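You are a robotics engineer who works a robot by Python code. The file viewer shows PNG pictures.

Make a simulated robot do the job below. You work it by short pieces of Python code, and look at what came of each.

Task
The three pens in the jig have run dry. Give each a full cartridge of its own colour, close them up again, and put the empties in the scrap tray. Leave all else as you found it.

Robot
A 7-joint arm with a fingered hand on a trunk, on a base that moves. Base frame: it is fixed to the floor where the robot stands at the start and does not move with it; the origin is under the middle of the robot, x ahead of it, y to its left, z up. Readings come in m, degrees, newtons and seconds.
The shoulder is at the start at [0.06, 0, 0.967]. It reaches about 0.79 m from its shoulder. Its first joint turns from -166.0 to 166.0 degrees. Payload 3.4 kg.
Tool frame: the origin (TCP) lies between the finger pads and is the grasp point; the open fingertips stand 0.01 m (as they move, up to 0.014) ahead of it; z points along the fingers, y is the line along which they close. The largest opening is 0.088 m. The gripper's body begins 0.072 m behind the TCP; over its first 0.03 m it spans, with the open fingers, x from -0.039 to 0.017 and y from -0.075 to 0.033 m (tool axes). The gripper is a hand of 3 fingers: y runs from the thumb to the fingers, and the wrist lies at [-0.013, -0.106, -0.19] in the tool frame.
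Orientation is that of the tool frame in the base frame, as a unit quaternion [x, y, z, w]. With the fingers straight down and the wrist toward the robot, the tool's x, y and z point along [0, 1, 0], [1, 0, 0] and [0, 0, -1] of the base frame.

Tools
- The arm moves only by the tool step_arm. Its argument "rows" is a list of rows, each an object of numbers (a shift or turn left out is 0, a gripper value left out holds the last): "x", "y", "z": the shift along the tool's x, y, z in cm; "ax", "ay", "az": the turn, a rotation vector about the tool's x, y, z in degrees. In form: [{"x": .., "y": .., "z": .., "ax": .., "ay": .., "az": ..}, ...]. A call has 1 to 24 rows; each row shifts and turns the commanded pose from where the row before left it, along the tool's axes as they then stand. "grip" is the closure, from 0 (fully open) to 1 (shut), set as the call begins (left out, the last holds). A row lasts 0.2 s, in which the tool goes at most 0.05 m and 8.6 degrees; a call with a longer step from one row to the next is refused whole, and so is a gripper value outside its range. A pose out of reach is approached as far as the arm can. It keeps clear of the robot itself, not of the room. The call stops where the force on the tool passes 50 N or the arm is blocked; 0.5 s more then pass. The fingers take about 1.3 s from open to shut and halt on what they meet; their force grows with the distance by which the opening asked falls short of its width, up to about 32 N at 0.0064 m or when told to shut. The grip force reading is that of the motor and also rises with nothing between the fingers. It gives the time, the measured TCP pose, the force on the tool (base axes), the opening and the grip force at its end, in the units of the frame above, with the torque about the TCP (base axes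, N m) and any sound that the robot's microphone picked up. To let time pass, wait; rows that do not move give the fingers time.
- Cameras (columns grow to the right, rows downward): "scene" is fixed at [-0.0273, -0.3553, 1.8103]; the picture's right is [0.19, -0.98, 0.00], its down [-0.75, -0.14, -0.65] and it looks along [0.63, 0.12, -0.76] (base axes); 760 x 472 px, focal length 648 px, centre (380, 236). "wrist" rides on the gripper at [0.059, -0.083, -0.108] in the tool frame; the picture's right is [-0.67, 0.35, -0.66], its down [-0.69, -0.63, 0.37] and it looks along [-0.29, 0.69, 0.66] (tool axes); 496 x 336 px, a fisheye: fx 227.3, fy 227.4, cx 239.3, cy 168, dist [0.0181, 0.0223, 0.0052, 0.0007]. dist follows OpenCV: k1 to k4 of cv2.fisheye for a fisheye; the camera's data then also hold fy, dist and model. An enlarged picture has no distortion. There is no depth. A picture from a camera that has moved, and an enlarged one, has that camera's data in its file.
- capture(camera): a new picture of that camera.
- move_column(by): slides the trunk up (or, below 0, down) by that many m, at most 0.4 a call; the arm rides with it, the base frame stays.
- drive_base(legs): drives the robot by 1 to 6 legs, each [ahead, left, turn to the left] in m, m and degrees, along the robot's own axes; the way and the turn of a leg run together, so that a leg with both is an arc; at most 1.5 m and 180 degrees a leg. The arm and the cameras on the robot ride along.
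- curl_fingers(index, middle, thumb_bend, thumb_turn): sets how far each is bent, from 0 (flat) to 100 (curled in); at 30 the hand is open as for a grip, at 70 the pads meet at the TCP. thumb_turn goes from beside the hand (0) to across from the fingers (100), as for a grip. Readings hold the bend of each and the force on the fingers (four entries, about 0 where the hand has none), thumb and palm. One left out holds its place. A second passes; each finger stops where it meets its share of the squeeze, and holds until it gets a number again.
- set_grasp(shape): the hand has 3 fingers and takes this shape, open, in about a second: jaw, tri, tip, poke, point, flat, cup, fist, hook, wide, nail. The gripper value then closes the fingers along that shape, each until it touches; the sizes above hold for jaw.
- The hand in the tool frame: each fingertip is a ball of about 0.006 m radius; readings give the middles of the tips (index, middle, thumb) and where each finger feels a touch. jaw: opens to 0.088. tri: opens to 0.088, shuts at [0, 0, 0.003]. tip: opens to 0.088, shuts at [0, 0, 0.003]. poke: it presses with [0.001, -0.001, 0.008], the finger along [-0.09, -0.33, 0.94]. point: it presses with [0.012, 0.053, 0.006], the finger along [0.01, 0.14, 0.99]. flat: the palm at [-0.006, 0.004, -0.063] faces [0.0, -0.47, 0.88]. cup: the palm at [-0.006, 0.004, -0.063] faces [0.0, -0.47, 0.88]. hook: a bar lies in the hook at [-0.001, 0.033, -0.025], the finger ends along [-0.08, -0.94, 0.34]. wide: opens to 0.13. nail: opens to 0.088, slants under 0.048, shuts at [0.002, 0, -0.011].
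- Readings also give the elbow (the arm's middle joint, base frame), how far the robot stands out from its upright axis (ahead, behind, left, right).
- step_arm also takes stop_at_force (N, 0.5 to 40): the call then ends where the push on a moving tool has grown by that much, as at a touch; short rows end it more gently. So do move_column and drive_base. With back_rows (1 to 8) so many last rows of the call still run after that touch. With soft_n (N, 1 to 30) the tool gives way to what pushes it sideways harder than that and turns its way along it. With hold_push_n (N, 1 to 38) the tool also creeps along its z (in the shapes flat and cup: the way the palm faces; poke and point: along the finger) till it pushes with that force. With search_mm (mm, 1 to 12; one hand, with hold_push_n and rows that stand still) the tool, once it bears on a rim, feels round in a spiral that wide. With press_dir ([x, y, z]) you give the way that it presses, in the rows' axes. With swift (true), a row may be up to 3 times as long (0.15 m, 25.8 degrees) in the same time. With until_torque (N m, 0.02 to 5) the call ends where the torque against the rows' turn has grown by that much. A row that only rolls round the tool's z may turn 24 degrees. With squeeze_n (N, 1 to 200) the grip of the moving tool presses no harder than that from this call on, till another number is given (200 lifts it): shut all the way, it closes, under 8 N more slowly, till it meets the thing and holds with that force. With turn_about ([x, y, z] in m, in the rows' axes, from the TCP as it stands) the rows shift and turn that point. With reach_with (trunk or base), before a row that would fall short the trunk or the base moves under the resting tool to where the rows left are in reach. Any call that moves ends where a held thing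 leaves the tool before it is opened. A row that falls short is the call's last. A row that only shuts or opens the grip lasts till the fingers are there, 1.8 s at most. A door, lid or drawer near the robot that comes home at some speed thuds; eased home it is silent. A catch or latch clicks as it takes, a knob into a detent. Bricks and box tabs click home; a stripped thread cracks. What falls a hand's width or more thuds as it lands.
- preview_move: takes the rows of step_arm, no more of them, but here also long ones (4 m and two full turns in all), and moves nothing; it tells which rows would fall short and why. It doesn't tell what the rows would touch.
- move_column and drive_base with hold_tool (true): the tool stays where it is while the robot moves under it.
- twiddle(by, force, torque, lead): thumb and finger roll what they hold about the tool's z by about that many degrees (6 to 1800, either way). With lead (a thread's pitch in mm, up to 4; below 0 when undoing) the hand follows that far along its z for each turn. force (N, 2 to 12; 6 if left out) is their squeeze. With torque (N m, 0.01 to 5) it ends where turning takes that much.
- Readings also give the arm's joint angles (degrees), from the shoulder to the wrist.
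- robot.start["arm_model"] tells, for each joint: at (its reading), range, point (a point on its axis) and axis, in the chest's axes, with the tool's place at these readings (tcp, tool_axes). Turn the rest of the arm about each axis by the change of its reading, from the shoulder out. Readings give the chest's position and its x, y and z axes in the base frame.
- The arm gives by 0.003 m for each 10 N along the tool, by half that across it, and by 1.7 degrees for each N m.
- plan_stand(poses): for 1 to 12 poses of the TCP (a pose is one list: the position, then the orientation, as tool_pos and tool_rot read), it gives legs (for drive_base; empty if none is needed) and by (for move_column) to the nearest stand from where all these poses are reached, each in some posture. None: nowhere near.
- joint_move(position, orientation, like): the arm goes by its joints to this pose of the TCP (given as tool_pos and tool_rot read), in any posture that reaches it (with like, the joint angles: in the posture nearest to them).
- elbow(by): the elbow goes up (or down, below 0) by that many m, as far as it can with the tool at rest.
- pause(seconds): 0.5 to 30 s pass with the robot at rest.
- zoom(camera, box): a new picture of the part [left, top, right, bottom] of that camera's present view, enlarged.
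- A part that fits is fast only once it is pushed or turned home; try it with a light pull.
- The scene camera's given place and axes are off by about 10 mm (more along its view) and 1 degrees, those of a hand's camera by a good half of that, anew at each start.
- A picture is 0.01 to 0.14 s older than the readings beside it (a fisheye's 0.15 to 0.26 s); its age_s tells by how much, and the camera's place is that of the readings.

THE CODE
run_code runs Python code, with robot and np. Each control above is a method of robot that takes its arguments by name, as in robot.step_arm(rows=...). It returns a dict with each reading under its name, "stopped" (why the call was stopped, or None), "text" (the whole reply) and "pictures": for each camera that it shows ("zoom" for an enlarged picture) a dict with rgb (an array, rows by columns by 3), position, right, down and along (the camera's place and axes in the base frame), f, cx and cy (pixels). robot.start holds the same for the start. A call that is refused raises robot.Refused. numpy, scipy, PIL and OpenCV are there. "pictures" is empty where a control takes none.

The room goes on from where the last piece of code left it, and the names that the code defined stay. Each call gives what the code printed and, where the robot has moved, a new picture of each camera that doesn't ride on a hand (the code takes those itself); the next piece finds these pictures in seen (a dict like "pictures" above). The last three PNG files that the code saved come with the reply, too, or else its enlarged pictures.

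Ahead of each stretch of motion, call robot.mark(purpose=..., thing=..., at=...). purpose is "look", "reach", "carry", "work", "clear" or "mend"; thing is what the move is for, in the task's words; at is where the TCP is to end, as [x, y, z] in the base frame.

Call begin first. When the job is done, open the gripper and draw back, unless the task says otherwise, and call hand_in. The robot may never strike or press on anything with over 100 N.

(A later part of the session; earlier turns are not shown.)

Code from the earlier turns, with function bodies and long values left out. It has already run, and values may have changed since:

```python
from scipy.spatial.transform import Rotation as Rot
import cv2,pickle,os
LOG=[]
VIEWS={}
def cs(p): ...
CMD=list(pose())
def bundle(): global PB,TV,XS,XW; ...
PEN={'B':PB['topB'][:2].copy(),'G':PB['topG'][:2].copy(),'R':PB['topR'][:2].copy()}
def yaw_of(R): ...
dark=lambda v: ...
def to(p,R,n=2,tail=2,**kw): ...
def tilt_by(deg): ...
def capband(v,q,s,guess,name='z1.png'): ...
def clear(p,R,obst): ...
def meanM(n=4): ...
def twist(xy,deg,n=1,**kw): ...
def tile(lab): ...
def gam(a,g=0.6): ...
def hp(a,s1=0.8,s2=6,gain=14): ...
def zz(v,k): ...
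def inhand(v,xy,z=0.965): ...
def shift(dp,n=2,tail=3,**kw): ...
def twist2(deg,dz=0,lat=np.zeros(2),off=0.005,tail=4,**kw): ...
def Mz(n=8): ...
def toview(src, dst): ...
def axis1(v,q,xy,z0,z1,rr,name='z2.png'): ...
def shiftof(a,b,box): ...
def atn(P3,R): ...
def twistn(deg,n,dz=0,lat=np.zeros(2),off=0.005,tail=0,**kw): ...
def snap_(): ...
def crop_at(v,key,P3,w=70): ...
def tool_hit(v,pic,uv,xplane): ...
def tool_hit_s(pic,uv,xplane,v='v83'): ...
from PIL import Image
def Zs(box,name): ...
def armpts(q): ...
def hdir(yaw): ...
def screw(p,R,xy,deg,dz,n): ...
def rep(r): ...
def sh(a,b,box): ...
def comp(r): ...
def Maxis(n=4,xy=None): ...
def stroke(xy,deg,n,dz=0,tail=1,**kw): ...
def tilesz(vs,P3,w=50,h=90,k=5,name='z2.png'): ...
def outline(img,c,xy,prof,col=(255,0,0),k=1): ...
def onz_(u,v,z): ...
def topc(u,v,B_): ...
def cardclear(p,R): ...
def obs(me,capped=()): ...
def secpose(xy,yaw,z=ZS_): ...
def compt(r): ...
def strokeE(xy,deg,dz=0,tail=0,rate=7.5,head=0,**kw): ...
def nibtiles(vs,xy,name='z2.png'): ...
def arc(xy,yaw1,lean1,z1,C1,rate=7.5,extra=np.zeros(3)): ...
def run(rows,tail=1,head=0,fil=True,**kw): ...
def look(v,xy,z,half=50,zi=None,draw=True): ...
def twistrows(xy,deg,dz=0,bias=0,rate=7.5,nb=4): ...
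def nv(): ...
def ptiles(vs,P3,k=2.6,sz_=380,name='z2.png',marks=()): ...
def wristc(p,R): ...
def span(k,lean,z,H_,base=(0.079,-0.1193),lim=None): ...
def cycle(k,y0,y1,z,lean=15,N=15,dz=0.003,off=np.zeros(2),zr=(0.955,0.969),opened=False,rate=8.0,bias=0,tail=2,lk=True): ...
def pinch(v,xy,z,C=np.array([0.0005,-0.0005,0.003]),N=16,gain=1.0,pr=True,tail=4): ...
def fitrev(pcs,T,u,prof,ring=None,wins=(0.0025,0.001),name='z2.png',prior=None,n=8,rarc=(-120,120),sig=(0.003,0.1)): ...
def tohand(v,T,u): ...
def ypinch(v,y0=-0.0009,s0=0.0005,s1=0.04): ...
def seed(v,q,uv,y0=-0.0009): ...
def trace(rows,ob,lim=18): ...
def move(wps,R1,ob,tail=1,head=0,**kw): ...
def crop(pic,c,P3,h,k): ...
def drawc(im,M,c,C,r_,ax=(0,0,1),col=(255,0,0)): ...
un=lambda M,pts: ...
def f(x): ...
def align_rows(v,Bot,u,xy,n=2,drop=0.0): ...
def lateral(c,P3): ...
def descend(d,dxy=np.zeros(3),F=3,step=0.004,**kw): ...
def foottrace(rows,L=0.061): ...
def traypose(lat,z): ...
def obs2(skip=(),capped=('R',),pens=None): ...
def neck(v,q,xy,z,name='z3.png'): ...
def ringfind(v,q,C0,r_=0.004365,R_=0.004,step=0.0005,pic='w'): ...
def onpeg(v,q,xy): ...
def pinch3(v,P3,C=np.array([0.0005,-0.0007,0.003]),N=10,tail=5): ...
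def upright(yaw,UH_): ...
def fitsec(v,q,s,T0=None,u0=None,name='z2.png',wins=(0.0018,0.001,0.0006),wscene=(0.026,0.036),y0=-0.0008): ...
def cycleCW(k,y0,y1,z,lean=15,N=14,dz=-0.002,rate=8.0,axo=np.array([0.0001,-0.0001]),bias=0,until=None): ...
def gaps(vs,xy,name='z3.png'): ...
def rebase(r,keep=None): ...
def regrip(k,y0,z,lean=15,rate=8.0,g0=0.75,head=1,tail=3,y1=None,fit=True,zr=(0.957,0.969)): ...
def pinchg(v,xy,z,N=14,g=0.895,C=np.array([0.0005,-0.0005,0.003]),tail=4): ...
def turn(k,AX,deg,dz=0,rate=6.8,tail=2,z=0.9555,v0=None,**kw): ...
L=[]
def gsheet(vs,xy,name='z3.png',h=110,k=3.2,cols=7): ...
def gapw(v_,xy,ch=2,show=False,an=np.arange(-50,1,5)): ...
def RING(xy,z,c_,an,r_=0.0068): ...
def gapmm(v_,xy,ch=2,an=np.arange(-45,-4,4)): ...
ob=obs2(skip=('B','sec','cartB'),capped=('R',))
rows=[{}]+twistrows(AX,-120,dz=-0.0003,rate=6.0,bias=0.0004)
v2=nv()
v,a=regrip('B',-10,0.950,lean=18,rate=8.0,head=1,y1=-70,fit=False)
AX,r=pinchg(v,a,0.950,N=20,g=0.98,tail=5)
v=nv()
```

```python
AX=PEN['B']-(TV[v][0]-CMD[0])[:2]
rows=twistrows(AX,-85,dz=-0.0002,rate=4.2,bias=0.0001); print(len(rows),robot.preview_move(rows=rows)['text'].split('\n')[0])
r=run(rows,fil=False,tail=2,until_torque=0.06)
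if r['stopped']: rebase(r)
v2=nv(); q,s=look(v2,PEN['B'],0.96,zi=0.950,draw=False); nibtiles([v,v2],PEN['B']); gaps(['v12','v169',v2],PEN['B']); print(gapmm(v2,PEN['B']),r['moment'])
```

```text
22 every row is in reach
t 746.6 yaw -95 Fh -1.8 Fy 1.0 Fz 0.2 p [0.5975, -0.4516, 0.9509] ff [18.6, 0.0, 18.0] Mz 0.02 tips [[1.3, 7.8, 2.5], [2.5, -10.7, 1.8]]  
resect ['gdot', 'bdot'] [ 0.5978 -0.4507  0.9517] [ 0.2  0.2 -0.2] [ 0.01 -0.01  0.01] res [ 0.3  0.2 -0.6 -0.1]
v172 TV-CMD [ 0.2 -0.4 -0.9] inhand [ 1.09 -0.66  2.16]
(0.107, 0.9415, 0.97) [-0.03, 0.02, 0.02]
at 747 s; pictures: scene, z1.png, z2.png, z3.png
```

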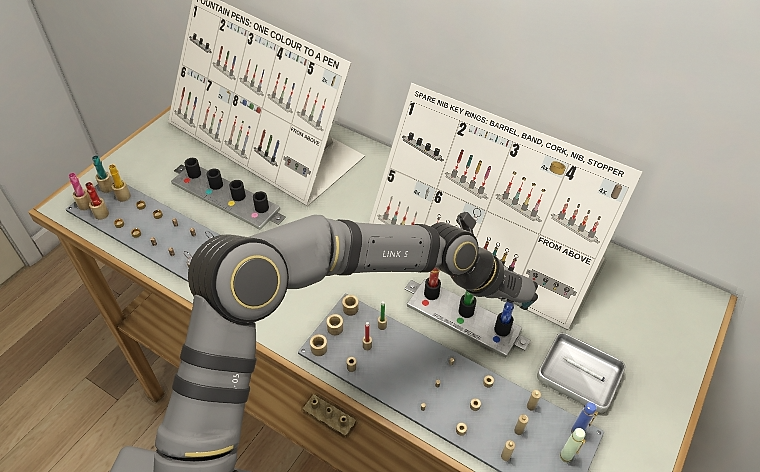

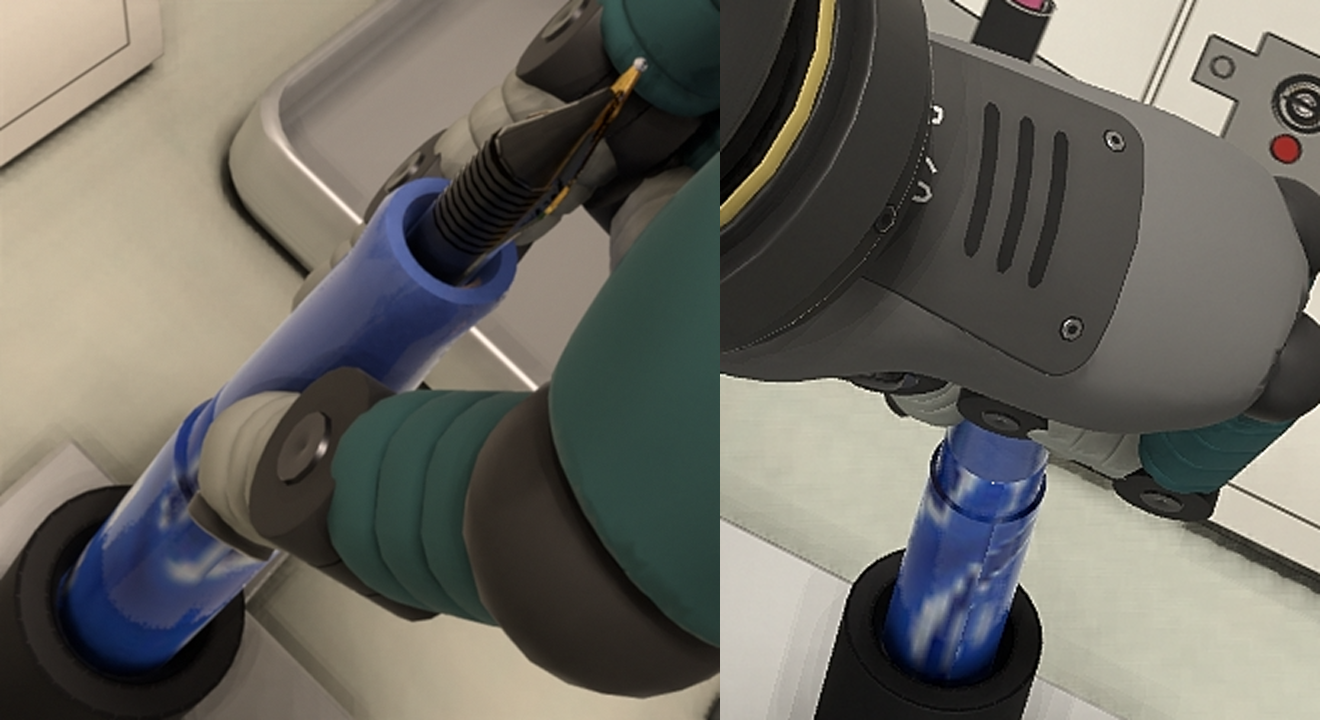

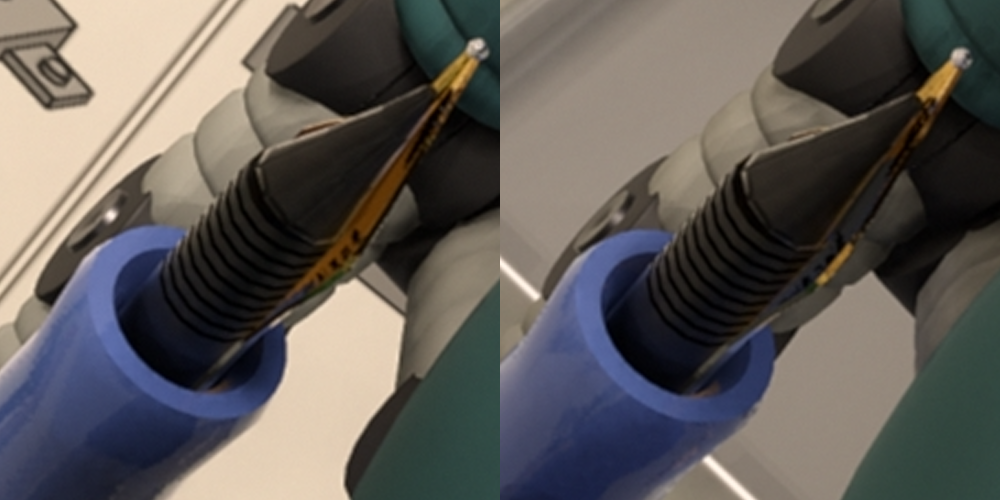

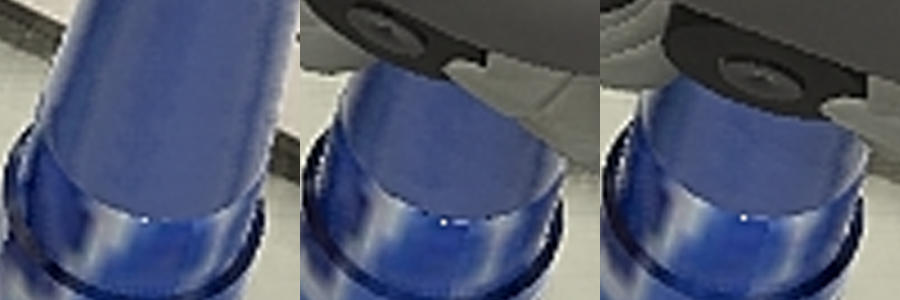

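```python
v=v2; AX=PEN['B']-(TV[v][0]-CMD[0])[:2]
rows=twistrows(AX,-24,dz=0,rate=3.0,bias=-0.0004); print(len(rows),robot.preview_move(rows=rows)['text'].split('\n')[0],trace(rows,ob))
r=run(rows,fil=False,tail=3,until_torque=0.05)
if r['stopped']: rebase(r)
v2=nv(); q,s=look(v2,PEN['B'],0.96,zi=0.950,draw=False); nibtiles([v,v2],PEN['B']); gaps(['v12','v172',v2],PEN['B']); print(gapmm(v2,PEN['B']),r['moment'])
```

```text
9 every row is in reach {'G': 5}
t 749.5 yaw -119 Fh 3.2 Fy 1.0 Fz 0.1 p [0.5971, -0.4498, 0.9516] ff [20.1, 0.0, 18.4] Mz 0.06 tips [[2.1, 9.2, 3.3], [0.0, -9.9, 2.2]]  
resect ['bdot'] [ 0.5977 -0.4498  0.9519] [ 0.7 -0.2 -0.2] [-0.01 -0.01 -0.  ] res [-0.4 -0.1]
v173 TV-CMD [ 0.6 -0.4 -0.7] inhand [ 1.06 -0.5   2.4 ]
(0.121, 0.941, 0.92) [-0.01, -0.03, 0.06]
at 750 s; pictures: scene, z1.png, z2.png, z3.png
```

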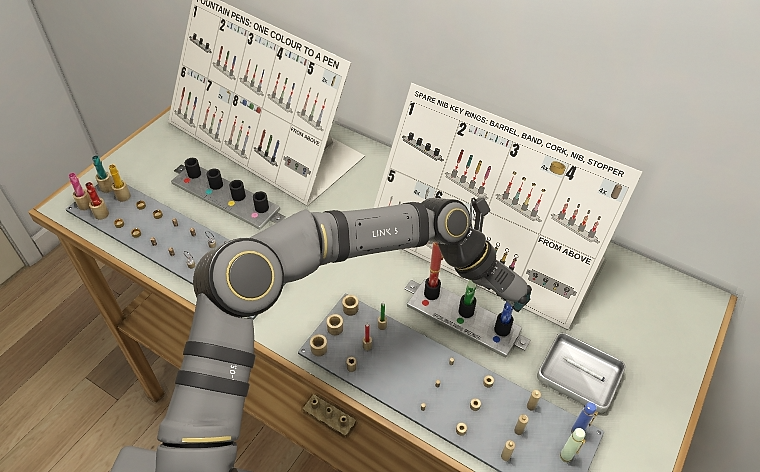

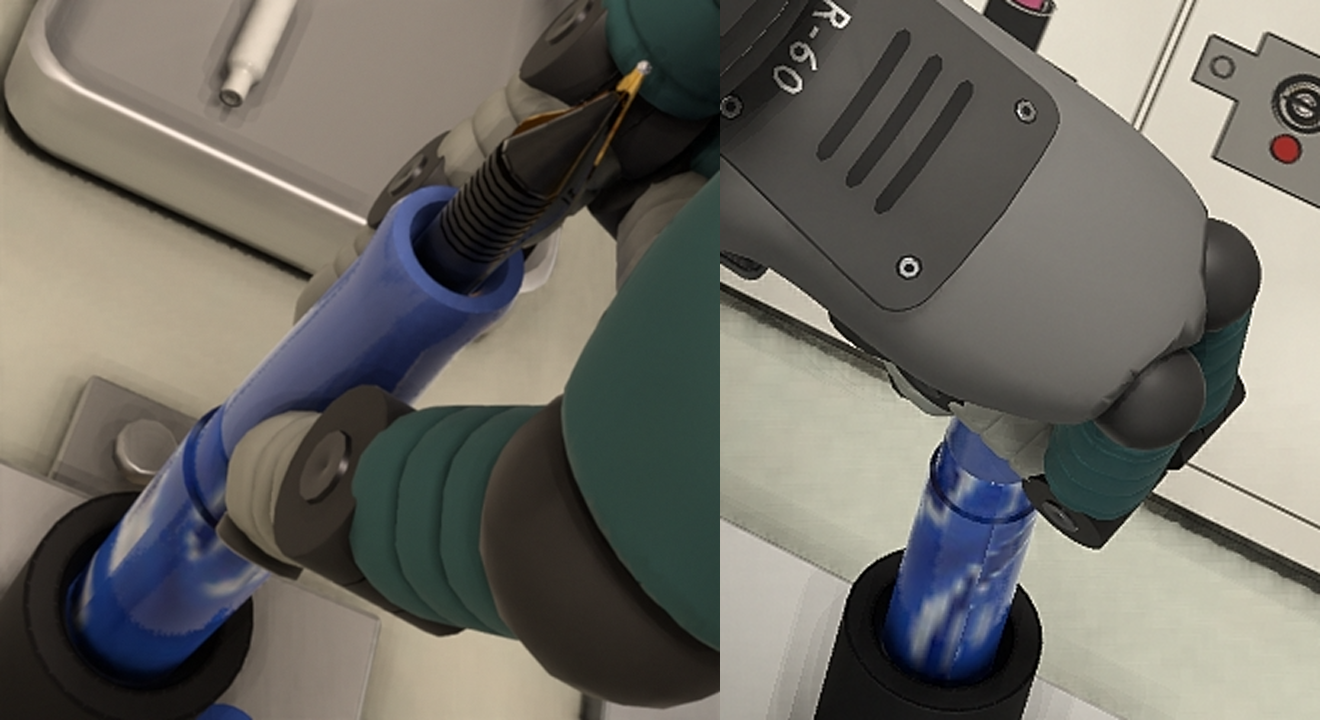

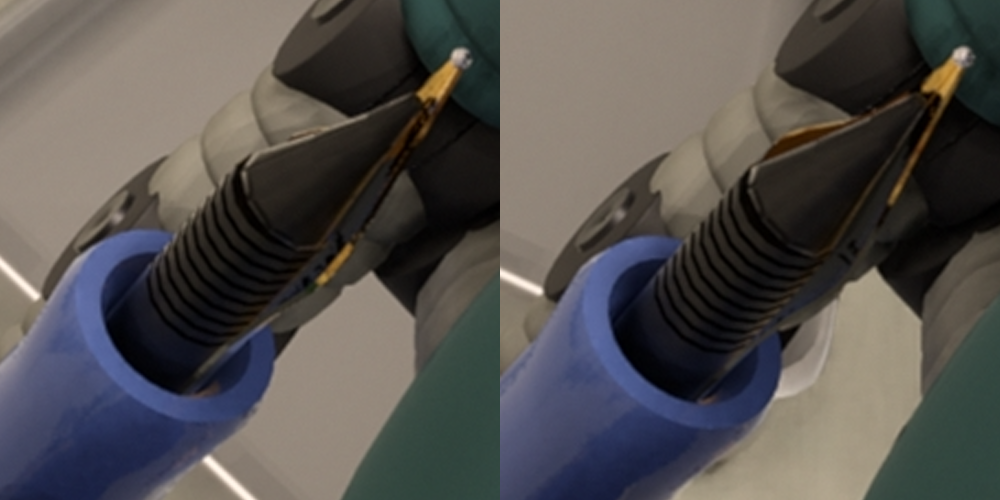

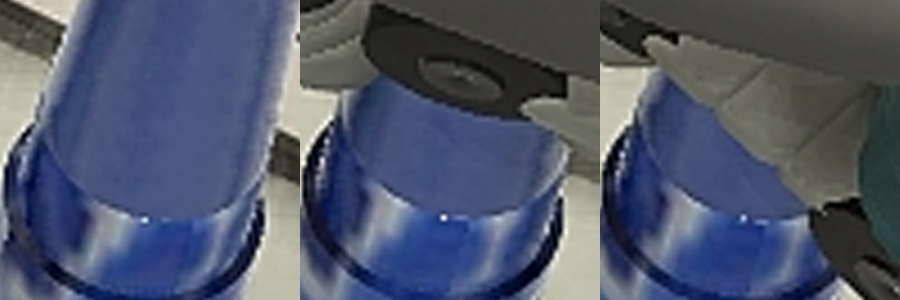

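```python
def nsheet(vs,xy,name='z3.png',h=80,k=1.3,cols=10,z=0.988):
    out=[]
    for v_ in vs:
        s=VIEWS[v_]['scene']; im,M=crop(s,cs(s),np.r_[xy,z],h,k); im=im.copy(); cv2.putText(im,v_,(3,16),0,0.5,(255,255,0),1); out.append(im)
    while len(out)%cols: out.append(np.zeros_like(out[0]))
    Image.fromarray(np.vstack([np.hstack(out[i:i+cols]) for i in range(0,len(out),cols)])).save(name)
nsheet(L[:80],PEN['B'])
```

```text
at 750 s; pictures: z3.png
```

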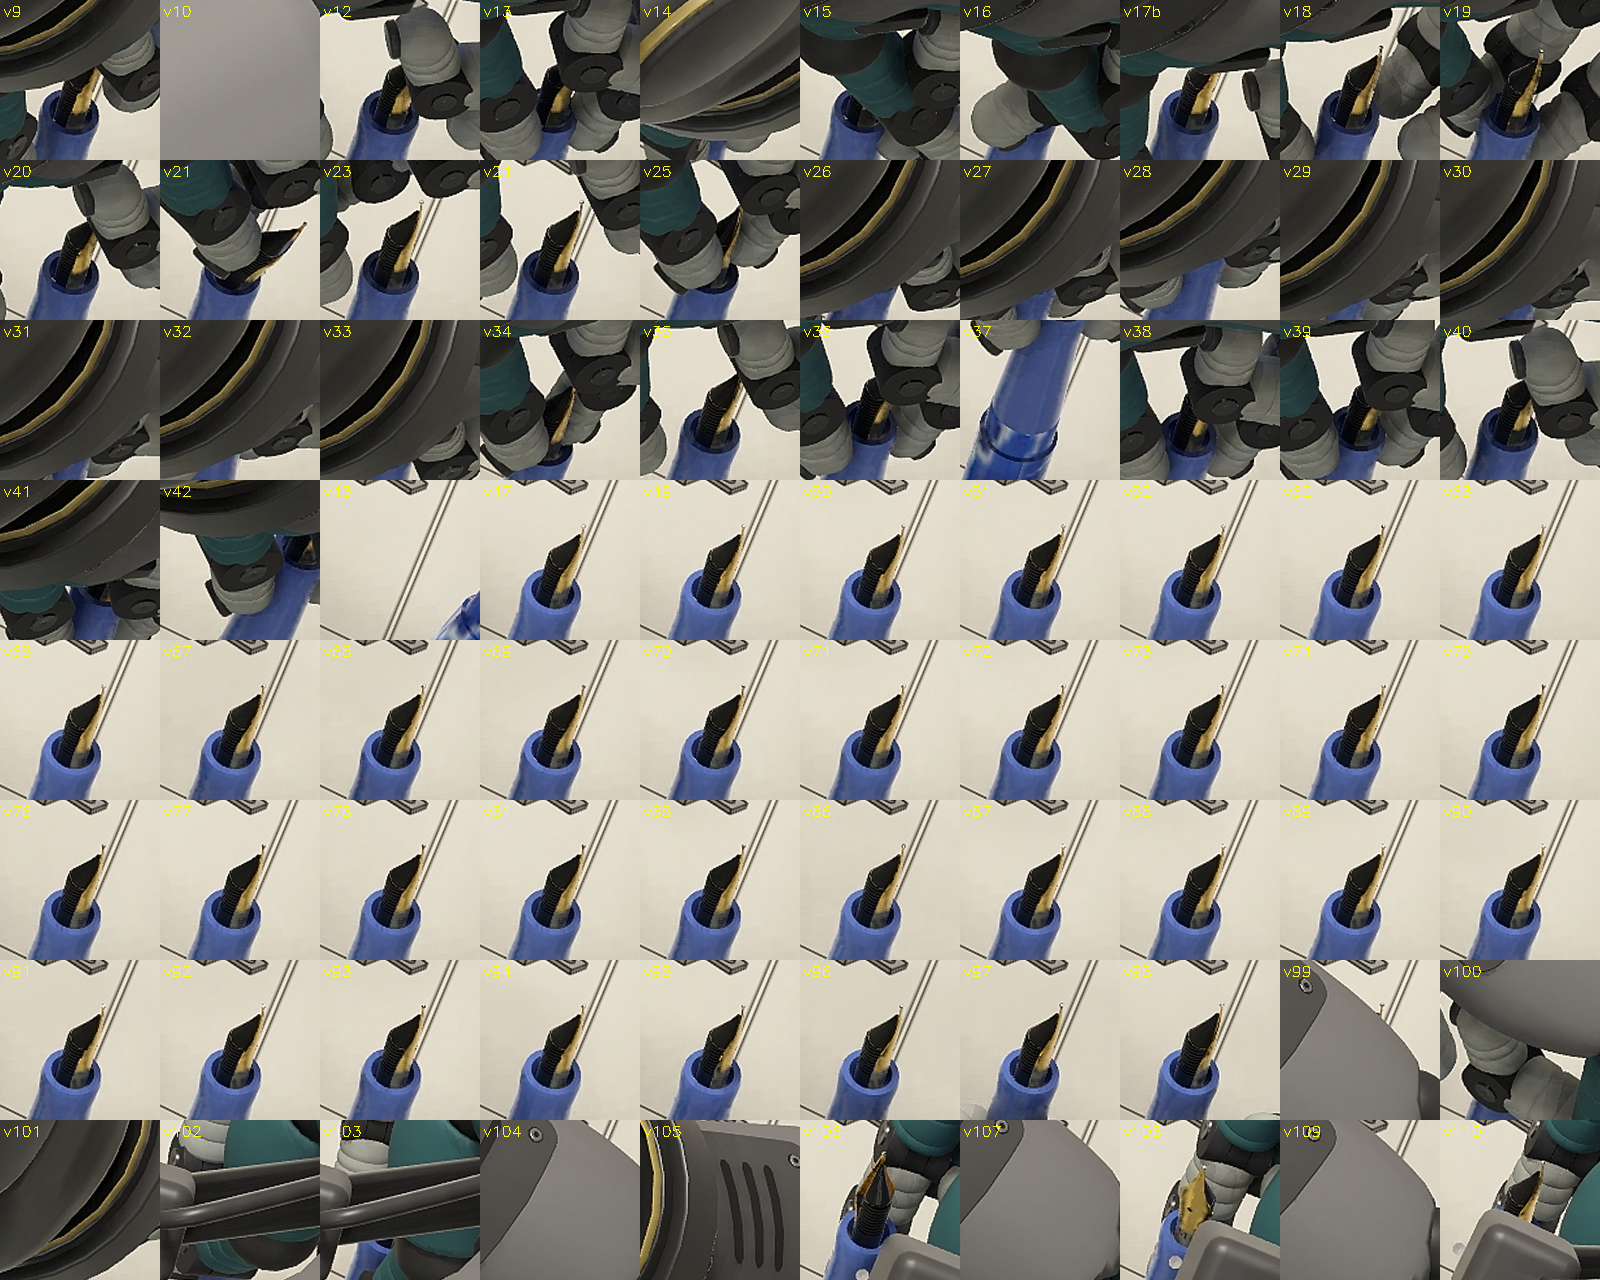

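```python
for i,L_ in enumerate(LOG):
    if 'moment' not in L_: continue
    p=np.array(L_['tool_pos']); k=min('BGR',key=lambda k:np.linalg.norm(p[:2]-PEN[k]))
    if np.linalg.norm(p[:2]-PEN[k])>0.012 or not(250<L_['clock']<500): continue
    ff=L_['finger forces']
    if ff[4]<3: continue
    F=np.array(L_.get('mean force') or L_['wrist_force']); Ma=L_['moment'][2]+np.cross(np.r_[p[:2]-PEN[k],0],F)[2]
    print(i,L_['clock'],k,L_['shape'],'z%.3f'%p[2],'yaw %.0f'%yaw_of(Rot.from_quat(L_['tool_rot'])),'Mz',L_['moment'][2],'Max %.3f'%Ma,'F',np.round(F,1).tolist(),'ff',ff[0],ff[1],ff[4],L_.get('heard') or '',L_.get('stopped') or '')
```

```text
134 254.1 G tip z0.987 yaw -60 Mz 0.0 Max -0.003 F [-0.4, 0.5, 0.2] ff 4.5 0.0 5.3  
135 254.7 G tip z0.986 yaw -60 Mz -0.01 Max -0.016 F [-1.0, 0.8, -0.1] ff 2.7 0.0 3.9  
136 256.1 G tip z0.986 yaw -60 Mz -0.02 Max -0.024 F [-1.5, 0.5, -1.0] ff 5.1 0.0 5.9  
137 257.5 G tip z0.987 yaw -60 Mz -0.03 Max -0.032 F [-1.2, -0.5, -2.1] ff 6.5 0.0 7.0  
138 258.6 G tip z0.991 yaw -60 Mz 0.02 Max 0.019 F [-0.3, 0.3, -0.1] ff 3.9 0.0 4.1 pop 
141 263.2 G tip z0.967 yaw -60 Mz 0.02 Max 0.019 F [-0.1, 0.4, 0.0] ff 24.8 0.1 25.3  
142 264.3 G tip z0.968 yaw -60 Mz 0.0 Max -0.001 F [-0.6, 2.5, -4.3] ff 23.6 0.0 25.7  
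143 265.6 G tip z0.969 yaw -60 Mz 0.02 Max 0.020 F [-1.0, 1.4, -10.7] ff 21.7 0.1 22.5  
144 267.3 G tip z0.969 yaw -60 Mz 0.04 Max 0.040 F [-0.8, 1.3, -12.2] ff 21.8 0.1 22.2  
145 268.6 G tip z0.970 yaw -60 Mz 0.04 Max 0.042 F [0.9, 2.0, -12.4] ff 26.7 0.1 26.4  
146 269.9 G tip z0.970 yaw -60 Mz 0.02 Max 0.022 F [0.8, 0.5, -14.4] ff 27.1 0.0 25.9  
147 271.2 G tip z0.970 yaw -60 Mz 0.04 Max 0.041 F [0.2, 1.4, -14.9] ff 25.9 0.1 26.0  
148 272.5 G tip z0.971 yaw -60 Mz 0.03 Max 0.030 F [-0.0, 0.2, -16.0] ff 25.6 0.1 24.9  
157 283.6 G tip z0.927 yaw -92 Mz 0.03 Max 0.030 F [0.6, 0.1, 0.2] ff 8.8 0.0 9.1  
158 284.7 G tip z0.927 yaw -92 Mz 0.03 Max 0.035 F [5.8, -0.5, 5.0] ff 22.0 0.0 19.6  
159 285.8 G tip z0.927 yaw -92 Mz 0.03 Max 0.031 F [6.3, -0.6, 0.8] ff 9.0 0.1 8.1  
163 292.0 G tip z0.948 yaw -92 Mz -0.01 Max -0.010 F [-0.0, -0.0, -0.1] ff 12.0 0.1 11.9  
164 293.0 G tip z0.944 yaw -92 Mz -0.01 Max -0.009 F [0.1, -0.3, 5.8] ff 12.7 0.1 12.9 snap 
165 294.7 G tip z0.946 yaw -92 Mz -0.02 Max -0.021 F [0.2, 1.1, -0.0] ff 10.4 0.1 11.4  
166 295.5 G tip z0.947 yaw -92 Mz -0.01 Max -0.012 F [0.5, 0.8, -3.8] ff 9.9 0.0 10.5  
169 301.3 G tip z0.952 yaw -92 Mz -0.07 Max -0.069 F [0.6, -0.3, 0.1] ff 26.5 0.0 26.8  
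172 305.4 G tip z0.950 yaw -92 Mz 0.0 Max -0.001 F [-0.1, 0.1, 0.2] ff 26.4 0.1 26.2  
173 306.8 G tip z0.950 yaw -68 Mz -0.06 Max -0.049 F [2.0, -1.8, 0.1] ff 28.7 0.1 27.5  
174 308.4 G tip z0.951 yaw -58 Mz -0.1 Max -0.096 F [0.9, 0.0, -0.9] ff 28.4 0.0 28.7  
179 316.1 G tip z0.949 yaw -90 Mz 0.02 Max 0.021 F [0.4, 0.2, 0.3] ff 29.0 0.0 28.9  
180 317.7 G tip z0.948 yaw -50 Mz 0.01 Max -0.006 F [-3.8, -0.1, -0.2] ff 27.6 0.0 28.1  
183 322.4 G tip z0.989 yaw -60 Mz 0.0 Max 0.000 F [0.2, 0.0, 0.2] ff 5.8 0.1 5.7  
184 323.3 G tip z0.986 yaw -60 Mz 0.0 Max 0.000 F [0.2, 0.5, 2.6] ff 6.5 0.0 6.2 snap 
189 329.7 G fingers z0.950 yaw -85 Mz -0.01 Max -0.017 F [-0.4, 2.0, 1.0] ff 14.4 0.0 20.8  
201 351.1 G jaw z0.969 yaw -112 Mz 0.03 Max 0.031 F [1.3, -1.8, 0.4] ff 19.5 12.9 30.3  
202 351.9 G jaw z0.969 yaw -112 Mz -0.01 Max -0.008 F [4.1, -3.3, 1.2] ff 20.5 12.7 30.6  
203 353.1 G jaw z0.968 yaw -112 Mz -0.01 Max -0.008 F [4.7, -9.2, -0.1] ff 23.1 13.8 28.6  
204 353.8 G jaw z0.967 yaw -112 Mz 0.01 Max 0.016 F [6.4, -4.8, 7.1] ff 22.1 13.1 31.1  
205 354.5 G jaw z0.967 yaw -112 Mz 0.03 Max 0.038 F [6.3, -4.8, 7.9] ff 20.0 12.5 29.5  
206 355.2 G jaw z0.967 yaw -112 Mz 0.01 Max 0.018 F [6.8, -4.7, 7.7] ff 20.2 12.7 30.0  
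207 355.9 G jaw z0.967 yaw -112 Mz 0.02 Max 0.028 F [7.0, -4.5, 7.8] ff 20.2 12.7 30.0  
208 356.8 G jaw z0.965 yaw -112 Mz 0.03 Max 0.027 F [7.4, -5.3, 16.5] ff 21.4 13.7 31.5  
209 357.7 G jaw z0.963 yaw -112 Mz 0.0 Max 0.010 F [8.1, -5.5, 21.3] ff 22.5 13.8 31.8  
210 358.6 G jaw z0.960 yaw -112 Mz 0.04 Max 0.058 F [7.2, -4.8, 26.2] ff 22.1 14.5 32.0  
211 359.5 G jaw z0.959 yaw -112 Mz 0.01 Max 0.017 F [7.9, -5.7, 29.7] ff 22.9 15.0 31.8  
212 360.4 G jaw z0.963 yaw -112 Mz 0.01 Max 0.013 F [5.8, -4.6, 5.7] ff 22.0 15.0 31.6  
213 360.9 G jaw z0.963 yaw -112 Mz -0.02 Max -0.017 F [6.2, -4.7, 3.8] ff 21.9 14.5 31.2  
214 361.4 G jaw z0.963 yaw -112 Mz 0.0 Max 0.003 F [6.2, -4.8, 4.1] ff 21.7 14.4 30.7  
215 362.5 G jaw z0.962 yaw -92 Mz 0.01 Max 0.012 F [7.2, -3.7, 2.4] ff 19.8 12.9 28.4  
216 363.0 G jaw z0.962 yaw -92 Mz 0.0 Max 0.002 F [6.4, -3.9, 3.3] ff 19.8 12.7 28.5  
217 363.5 G jaw z0.962 yaw -92 Mz -0.02 Max -0.017 F [7.2, -3.8, 3.2] ff 19.9 12.9 28.6  
218 364.2 G jaw z0.962 yaw -92 Mz -0.01 Max -0.008 F [7.2, -3.6, 3.2] ff 19.7 12.9 28.7  
220 367.1 G jaw z0.973 yaw -92 Mz 0.0 Max -0.009 F [1.9, -2.3, 1.2] ff 1.2 7.0 3.6  
223 372.2 G jaw z0.925 yaw -92 Mz 0.01 Max 0.010 F [0.1, -0.1, 0.2] ff 7.4 2.3 10.1  
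224 373.1 G jaw z0.921 yaw -92 Mz 0.01 Max 0.012 F [-0.3, -0.4, 7.2] ff 8.1 2.5 10.4 snap 
225 373.7 G jaw z0.922 yaw -92 Mz 0.01 Max 0.021 F [0.7, -1.5, 1.3] ff 8.9 3.2 10.2  
227 378.4 B jaw z0.925 yaw -112 Mz -0.02 Max -0.019 F [-0.4, -0.2, -0.1] ff 3.5 1.0 3.8  
228 379.4 B jaw z0.923 yaw -112 Mz -0.03 Max -0.019 F [-1.5, -1.8, 7.8] ff 9.9 2.7 10.9 snap 
230 382.5 B jaw z0.952 yaw -112 Mz -0.05 Max -0.050 F [-1.4, 0.2, 0.1] ff 19.7 11.6 30.3  
231 383.1 B jaw z0.952 yaw -112 Mz -0.07 Max -0.077 F [-3.4, 1.5, 0.2] ff 20.6 11.9 31.0  
232 384.8 B jaw z0.953 yaw -82 Mz 0.0 Max -0.047 F [-9.6, 1.8, 0.6] ff 20.9 7.7 28.9  
237 400.6 B tip z0.970 yaw -116 Mz -0.02 Max -0.020 F [0.0, -0.5, 0.2] ff 3.8 0.1 3.0  
238 403.0 B tip z0.969 yaw -56 Mz -0.06 Max -0.057 F [1.3, 1.3, 0.2] ff 6.6 0.1 8.1  
239 405.5 B tip z0.970 yaw 6 Mz -0.05 Max -0.032 F [1.2, 10.2, -0.4] ff 8.1 0.0 9.7  
242 414.6 B tip z0.951 yaw -114 Mz -0.04 Max -0.040 F [-2.8, 0.2, 0.2] ff 18.1 0.0 16.8  
243 416.6 B tip z0.951 yaw -78 Mz 0.0 Max 0.003 F [-1.6, -1.8, 0.1] ff 10.5 0.0 9.5  
244 420.1 B tip z0.951 yaw 6 Mz -0.06 Max -0.045 F [3.1, -6.5, -0.0] ff 20.7 0.1 16.3  
246 428.1 B tip z0.951 yaw -120 Mz 0.0 Max 0.000 F [0.5, 0.4, 0.0] ff 15.5 0.0 16.4  
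247 432.5 B tip z0.953 yaw 5 Mz -0.03 Max -0.015 F [4.3, -0.5, -0.2] ff 16.2 0.0 11.5  
249 440.2 B tip z0.951 yaw -123 Mz 0.02 Max 0.020 F [0.1, 0.3, 0.1] ff 13.9 0.0 14.5  
250 444.4 B tip z0.952 yaw 1 Mz 0.01 Max 0.009 F [-0.4, 1.4, -2.2] ff 13.6 0.0 12.7  
252 450.9 B tip z0.950 yaw -122 Mz -0.02 Max -0.019 F [-1.1, -0.2, 0.2] ff 15.4 0.0 14.1  
253 455.1 B tip z0.950 yaw 2 Mz -0.02 Max -0.016 F [1.3, -4.6, -1.4] ff 15.6 0.1 13.6  
255 463.1 B tip z0.950 yaw -122 Mz -0.05 Max -0.049 F [1.0, -0.2, 0.2] ff 14.7 0.1 14.8  
256 467.2 B tip z0.953 yaw 2 Mz -0.01 Max -0.014 F [-1.6, 2.2, -4.2] ff 13.3 0.0 13.3  
258 475.0 B tip z0.951 yaw -122 Mz 0.03 Max 0.030 F [0.6, 0.0, 0.5] ff 7.3 0.0 7.1  
259 479.2 B tip z0.955 yaw 2 Mz 0.0 Max -0.004 F [-2.1, 2.6, -4.8] ff 12.7 0.0 14.1  
261 486.7 B tip z0.954 yaw -122 Mz 0.0 Max -0.002 F [-1.1, 0.4, 0.3] ff 14.4 0.0 14.4  
262 490.8 B tip z0.955 yaw 2 Mz -0.03 Max -0.033 F [-0.8, -0.8, -5.2] ff 13.7 0.0 12.9  
264 498.3 B tip z0.954 yaw -122 Mz -0.03 Max -0.029 F [-0.2, -0.4, -0.1] ff 14.3 0.0 13.5
at 750 s; pictures: none, as the robot has not moved
```

```python
v,a=regrip('B',-72,0.9495,lean=18,rate=8.0,head=1,y1=-100,fit=False)
AX,r=pinchg(v,a,0.9495,N=27,g=1.0,tail=5)
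v=nv(); q,s=look(v,PEN['B'],0.96,zi=0.9495); print(r['moment'])
```

```text
t 752.7 yaw -72 Fh 0.3 Fy 0.2 Fz -0.0 p [0.598, -0.4521, 0.9524] ff [0.1, 0.1, 0.1] Mz 0.0 tips [[0.5, 17.4, 3.3], [-0.3, -18.0, 1.6]]  
   reading-cmd [-0.7 -0.9  0.1] [ 0.11 -0.28 -0.05]
resect ['rdot', 'gdot', 'bdot'] [ 0.599  -0.4517  0.9519] [ 0.5  0.2 -0.2] [-0.   -0.01 -0.01] res [ 0.3 -0.2 -0.6  0.3  0.1 -0.2]
v174 TV-CMD [ 0.5 -0.3 -0.4] inhand [ 0.18 -1.26  2.55]
shift [-0.7  0.6  0. ] t 754.9 yaw -72 Fh 0.7 Fy 0.2 Fz 0.6 p [0.598, -0.4519, 0.9519] ff [24.5, 0.1, 24.6] Mz 0.02 tips [[0.9, 7.8, 3.1], [-1.0, -9.4, 2.1]]   gap 0.0075 gf 27.0
resect ['rdot', 'gdot', 'bdot'] [ 0.5986 -0.4516  0.9514] [ 0.4 -0.1 -0.4] [-0.02 -0.01 -0.02] res [ 0.5 -0.3 -0.6  0.2 -0.1 -0. ]
v175 TV-CMD [ 0.7 -0.8 -1. ] inhand [ 0.67 -1.04  2.19]
[-0.02, 0.02, 0.02]
at 755 s; pictures: scene, z1.png, z3.png
```

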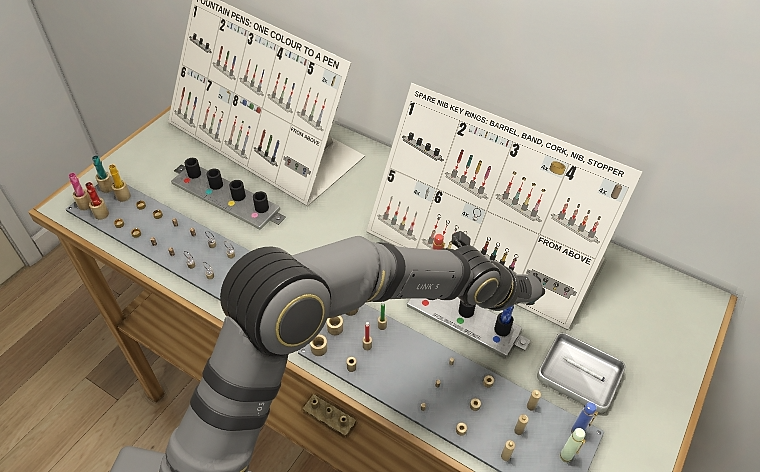

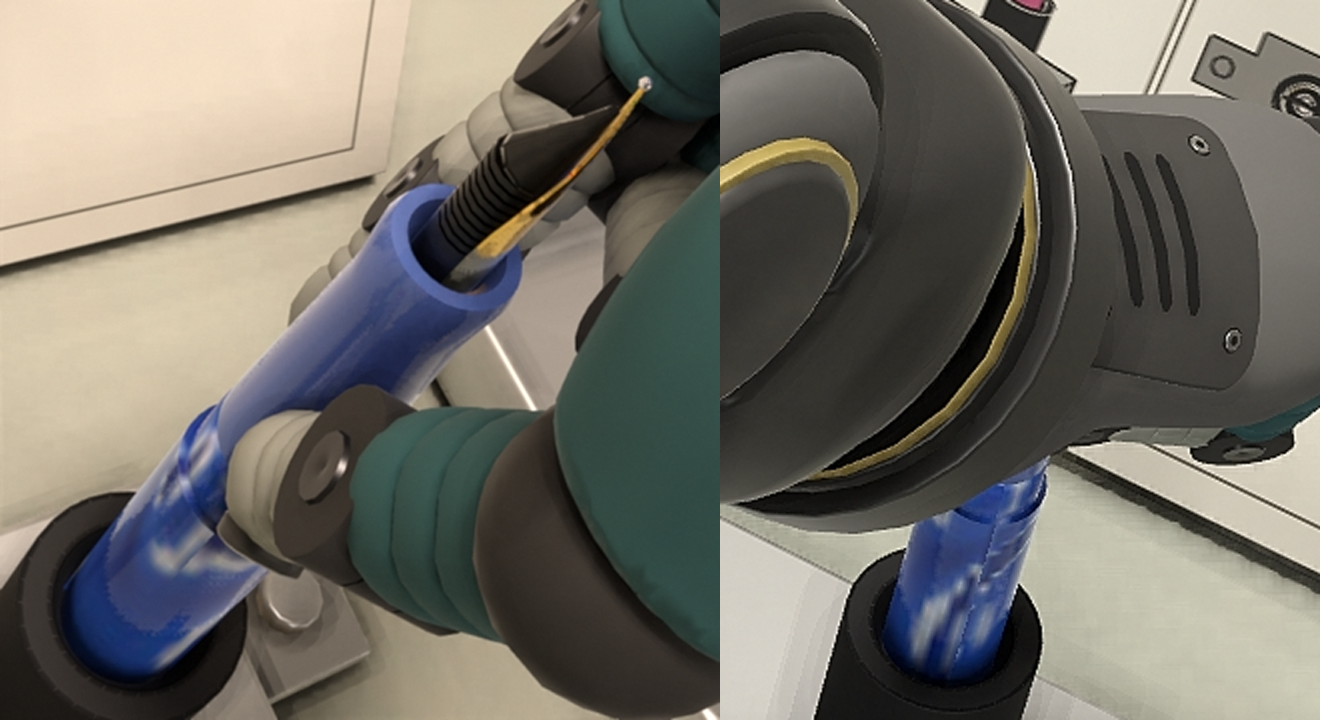

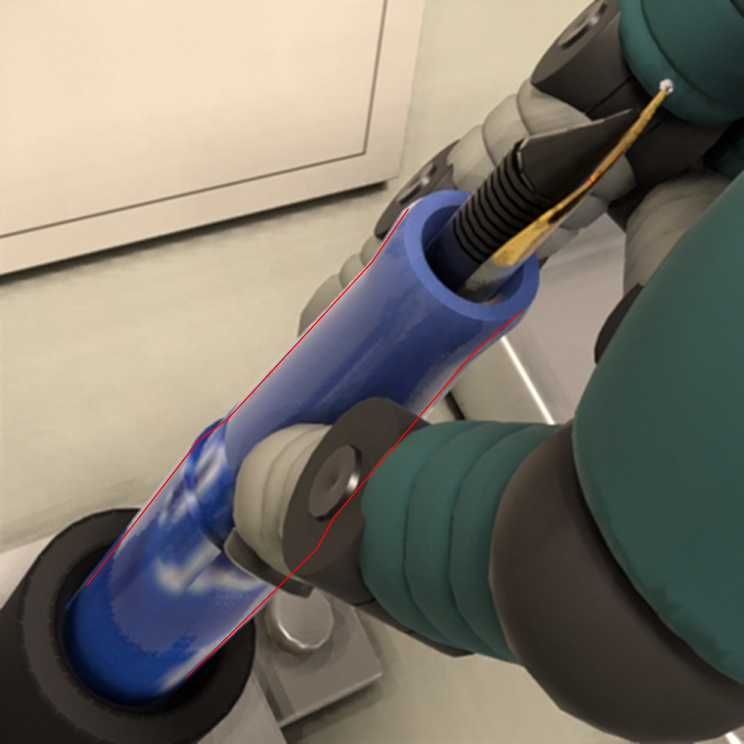

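```python
AX=PEN['B']-(TV[v][0]-CMD[0])[:2]
rows=twistrows(AX,-27,dz=0,rate=3.0,bias=0.0002); print(len(rows),robot.preview_move(rows=rows)['text'].split('\n')[0],trace(rows,ob))
r=run(rows,fil=False,tail=2,until_torque=0.09)
if r['stopped']: rebase(r)
v2=nv(); q,s=look(v2,PEN['B'],0.96,zi=0.950,draw=False); nibtiles([v,v2,'v172'],PEN['B']); gaps(['v12','v172',v2],PEN['B']); print(gapmm(v2,PEN['B']),r['moment'])
```

```text
10 every row is in reach {'G': 18}
t 759.4 yaw -99 Fh 0.6 Fy 1.0 Fz 0.9 p [0.5978, -0.4504, 0.952] ff [26.3, 0.0, 25.5] Mz 0.08 tips [[0.9, 7.8, 3.1], [-1.0, -9.4, 2.1]]  
resect ['gdot', 'bdot'] [ 0.598  -0.4506  0.952 ] [ 0.4 -0.1 -0.2] [-0.   -0.01 -0.01] res [-0.3 -0.4  0.   0.4]
v176 TV-CMD [ 0.5 -0.3 -0.3] inhand [ 0.72 -0.61  2.32]
(0.078, 0.9411, 0.94) [0.01, -0.02, 0.08]
at 759 s; pictures: scene, z1.png, z2.png, z3.png
```

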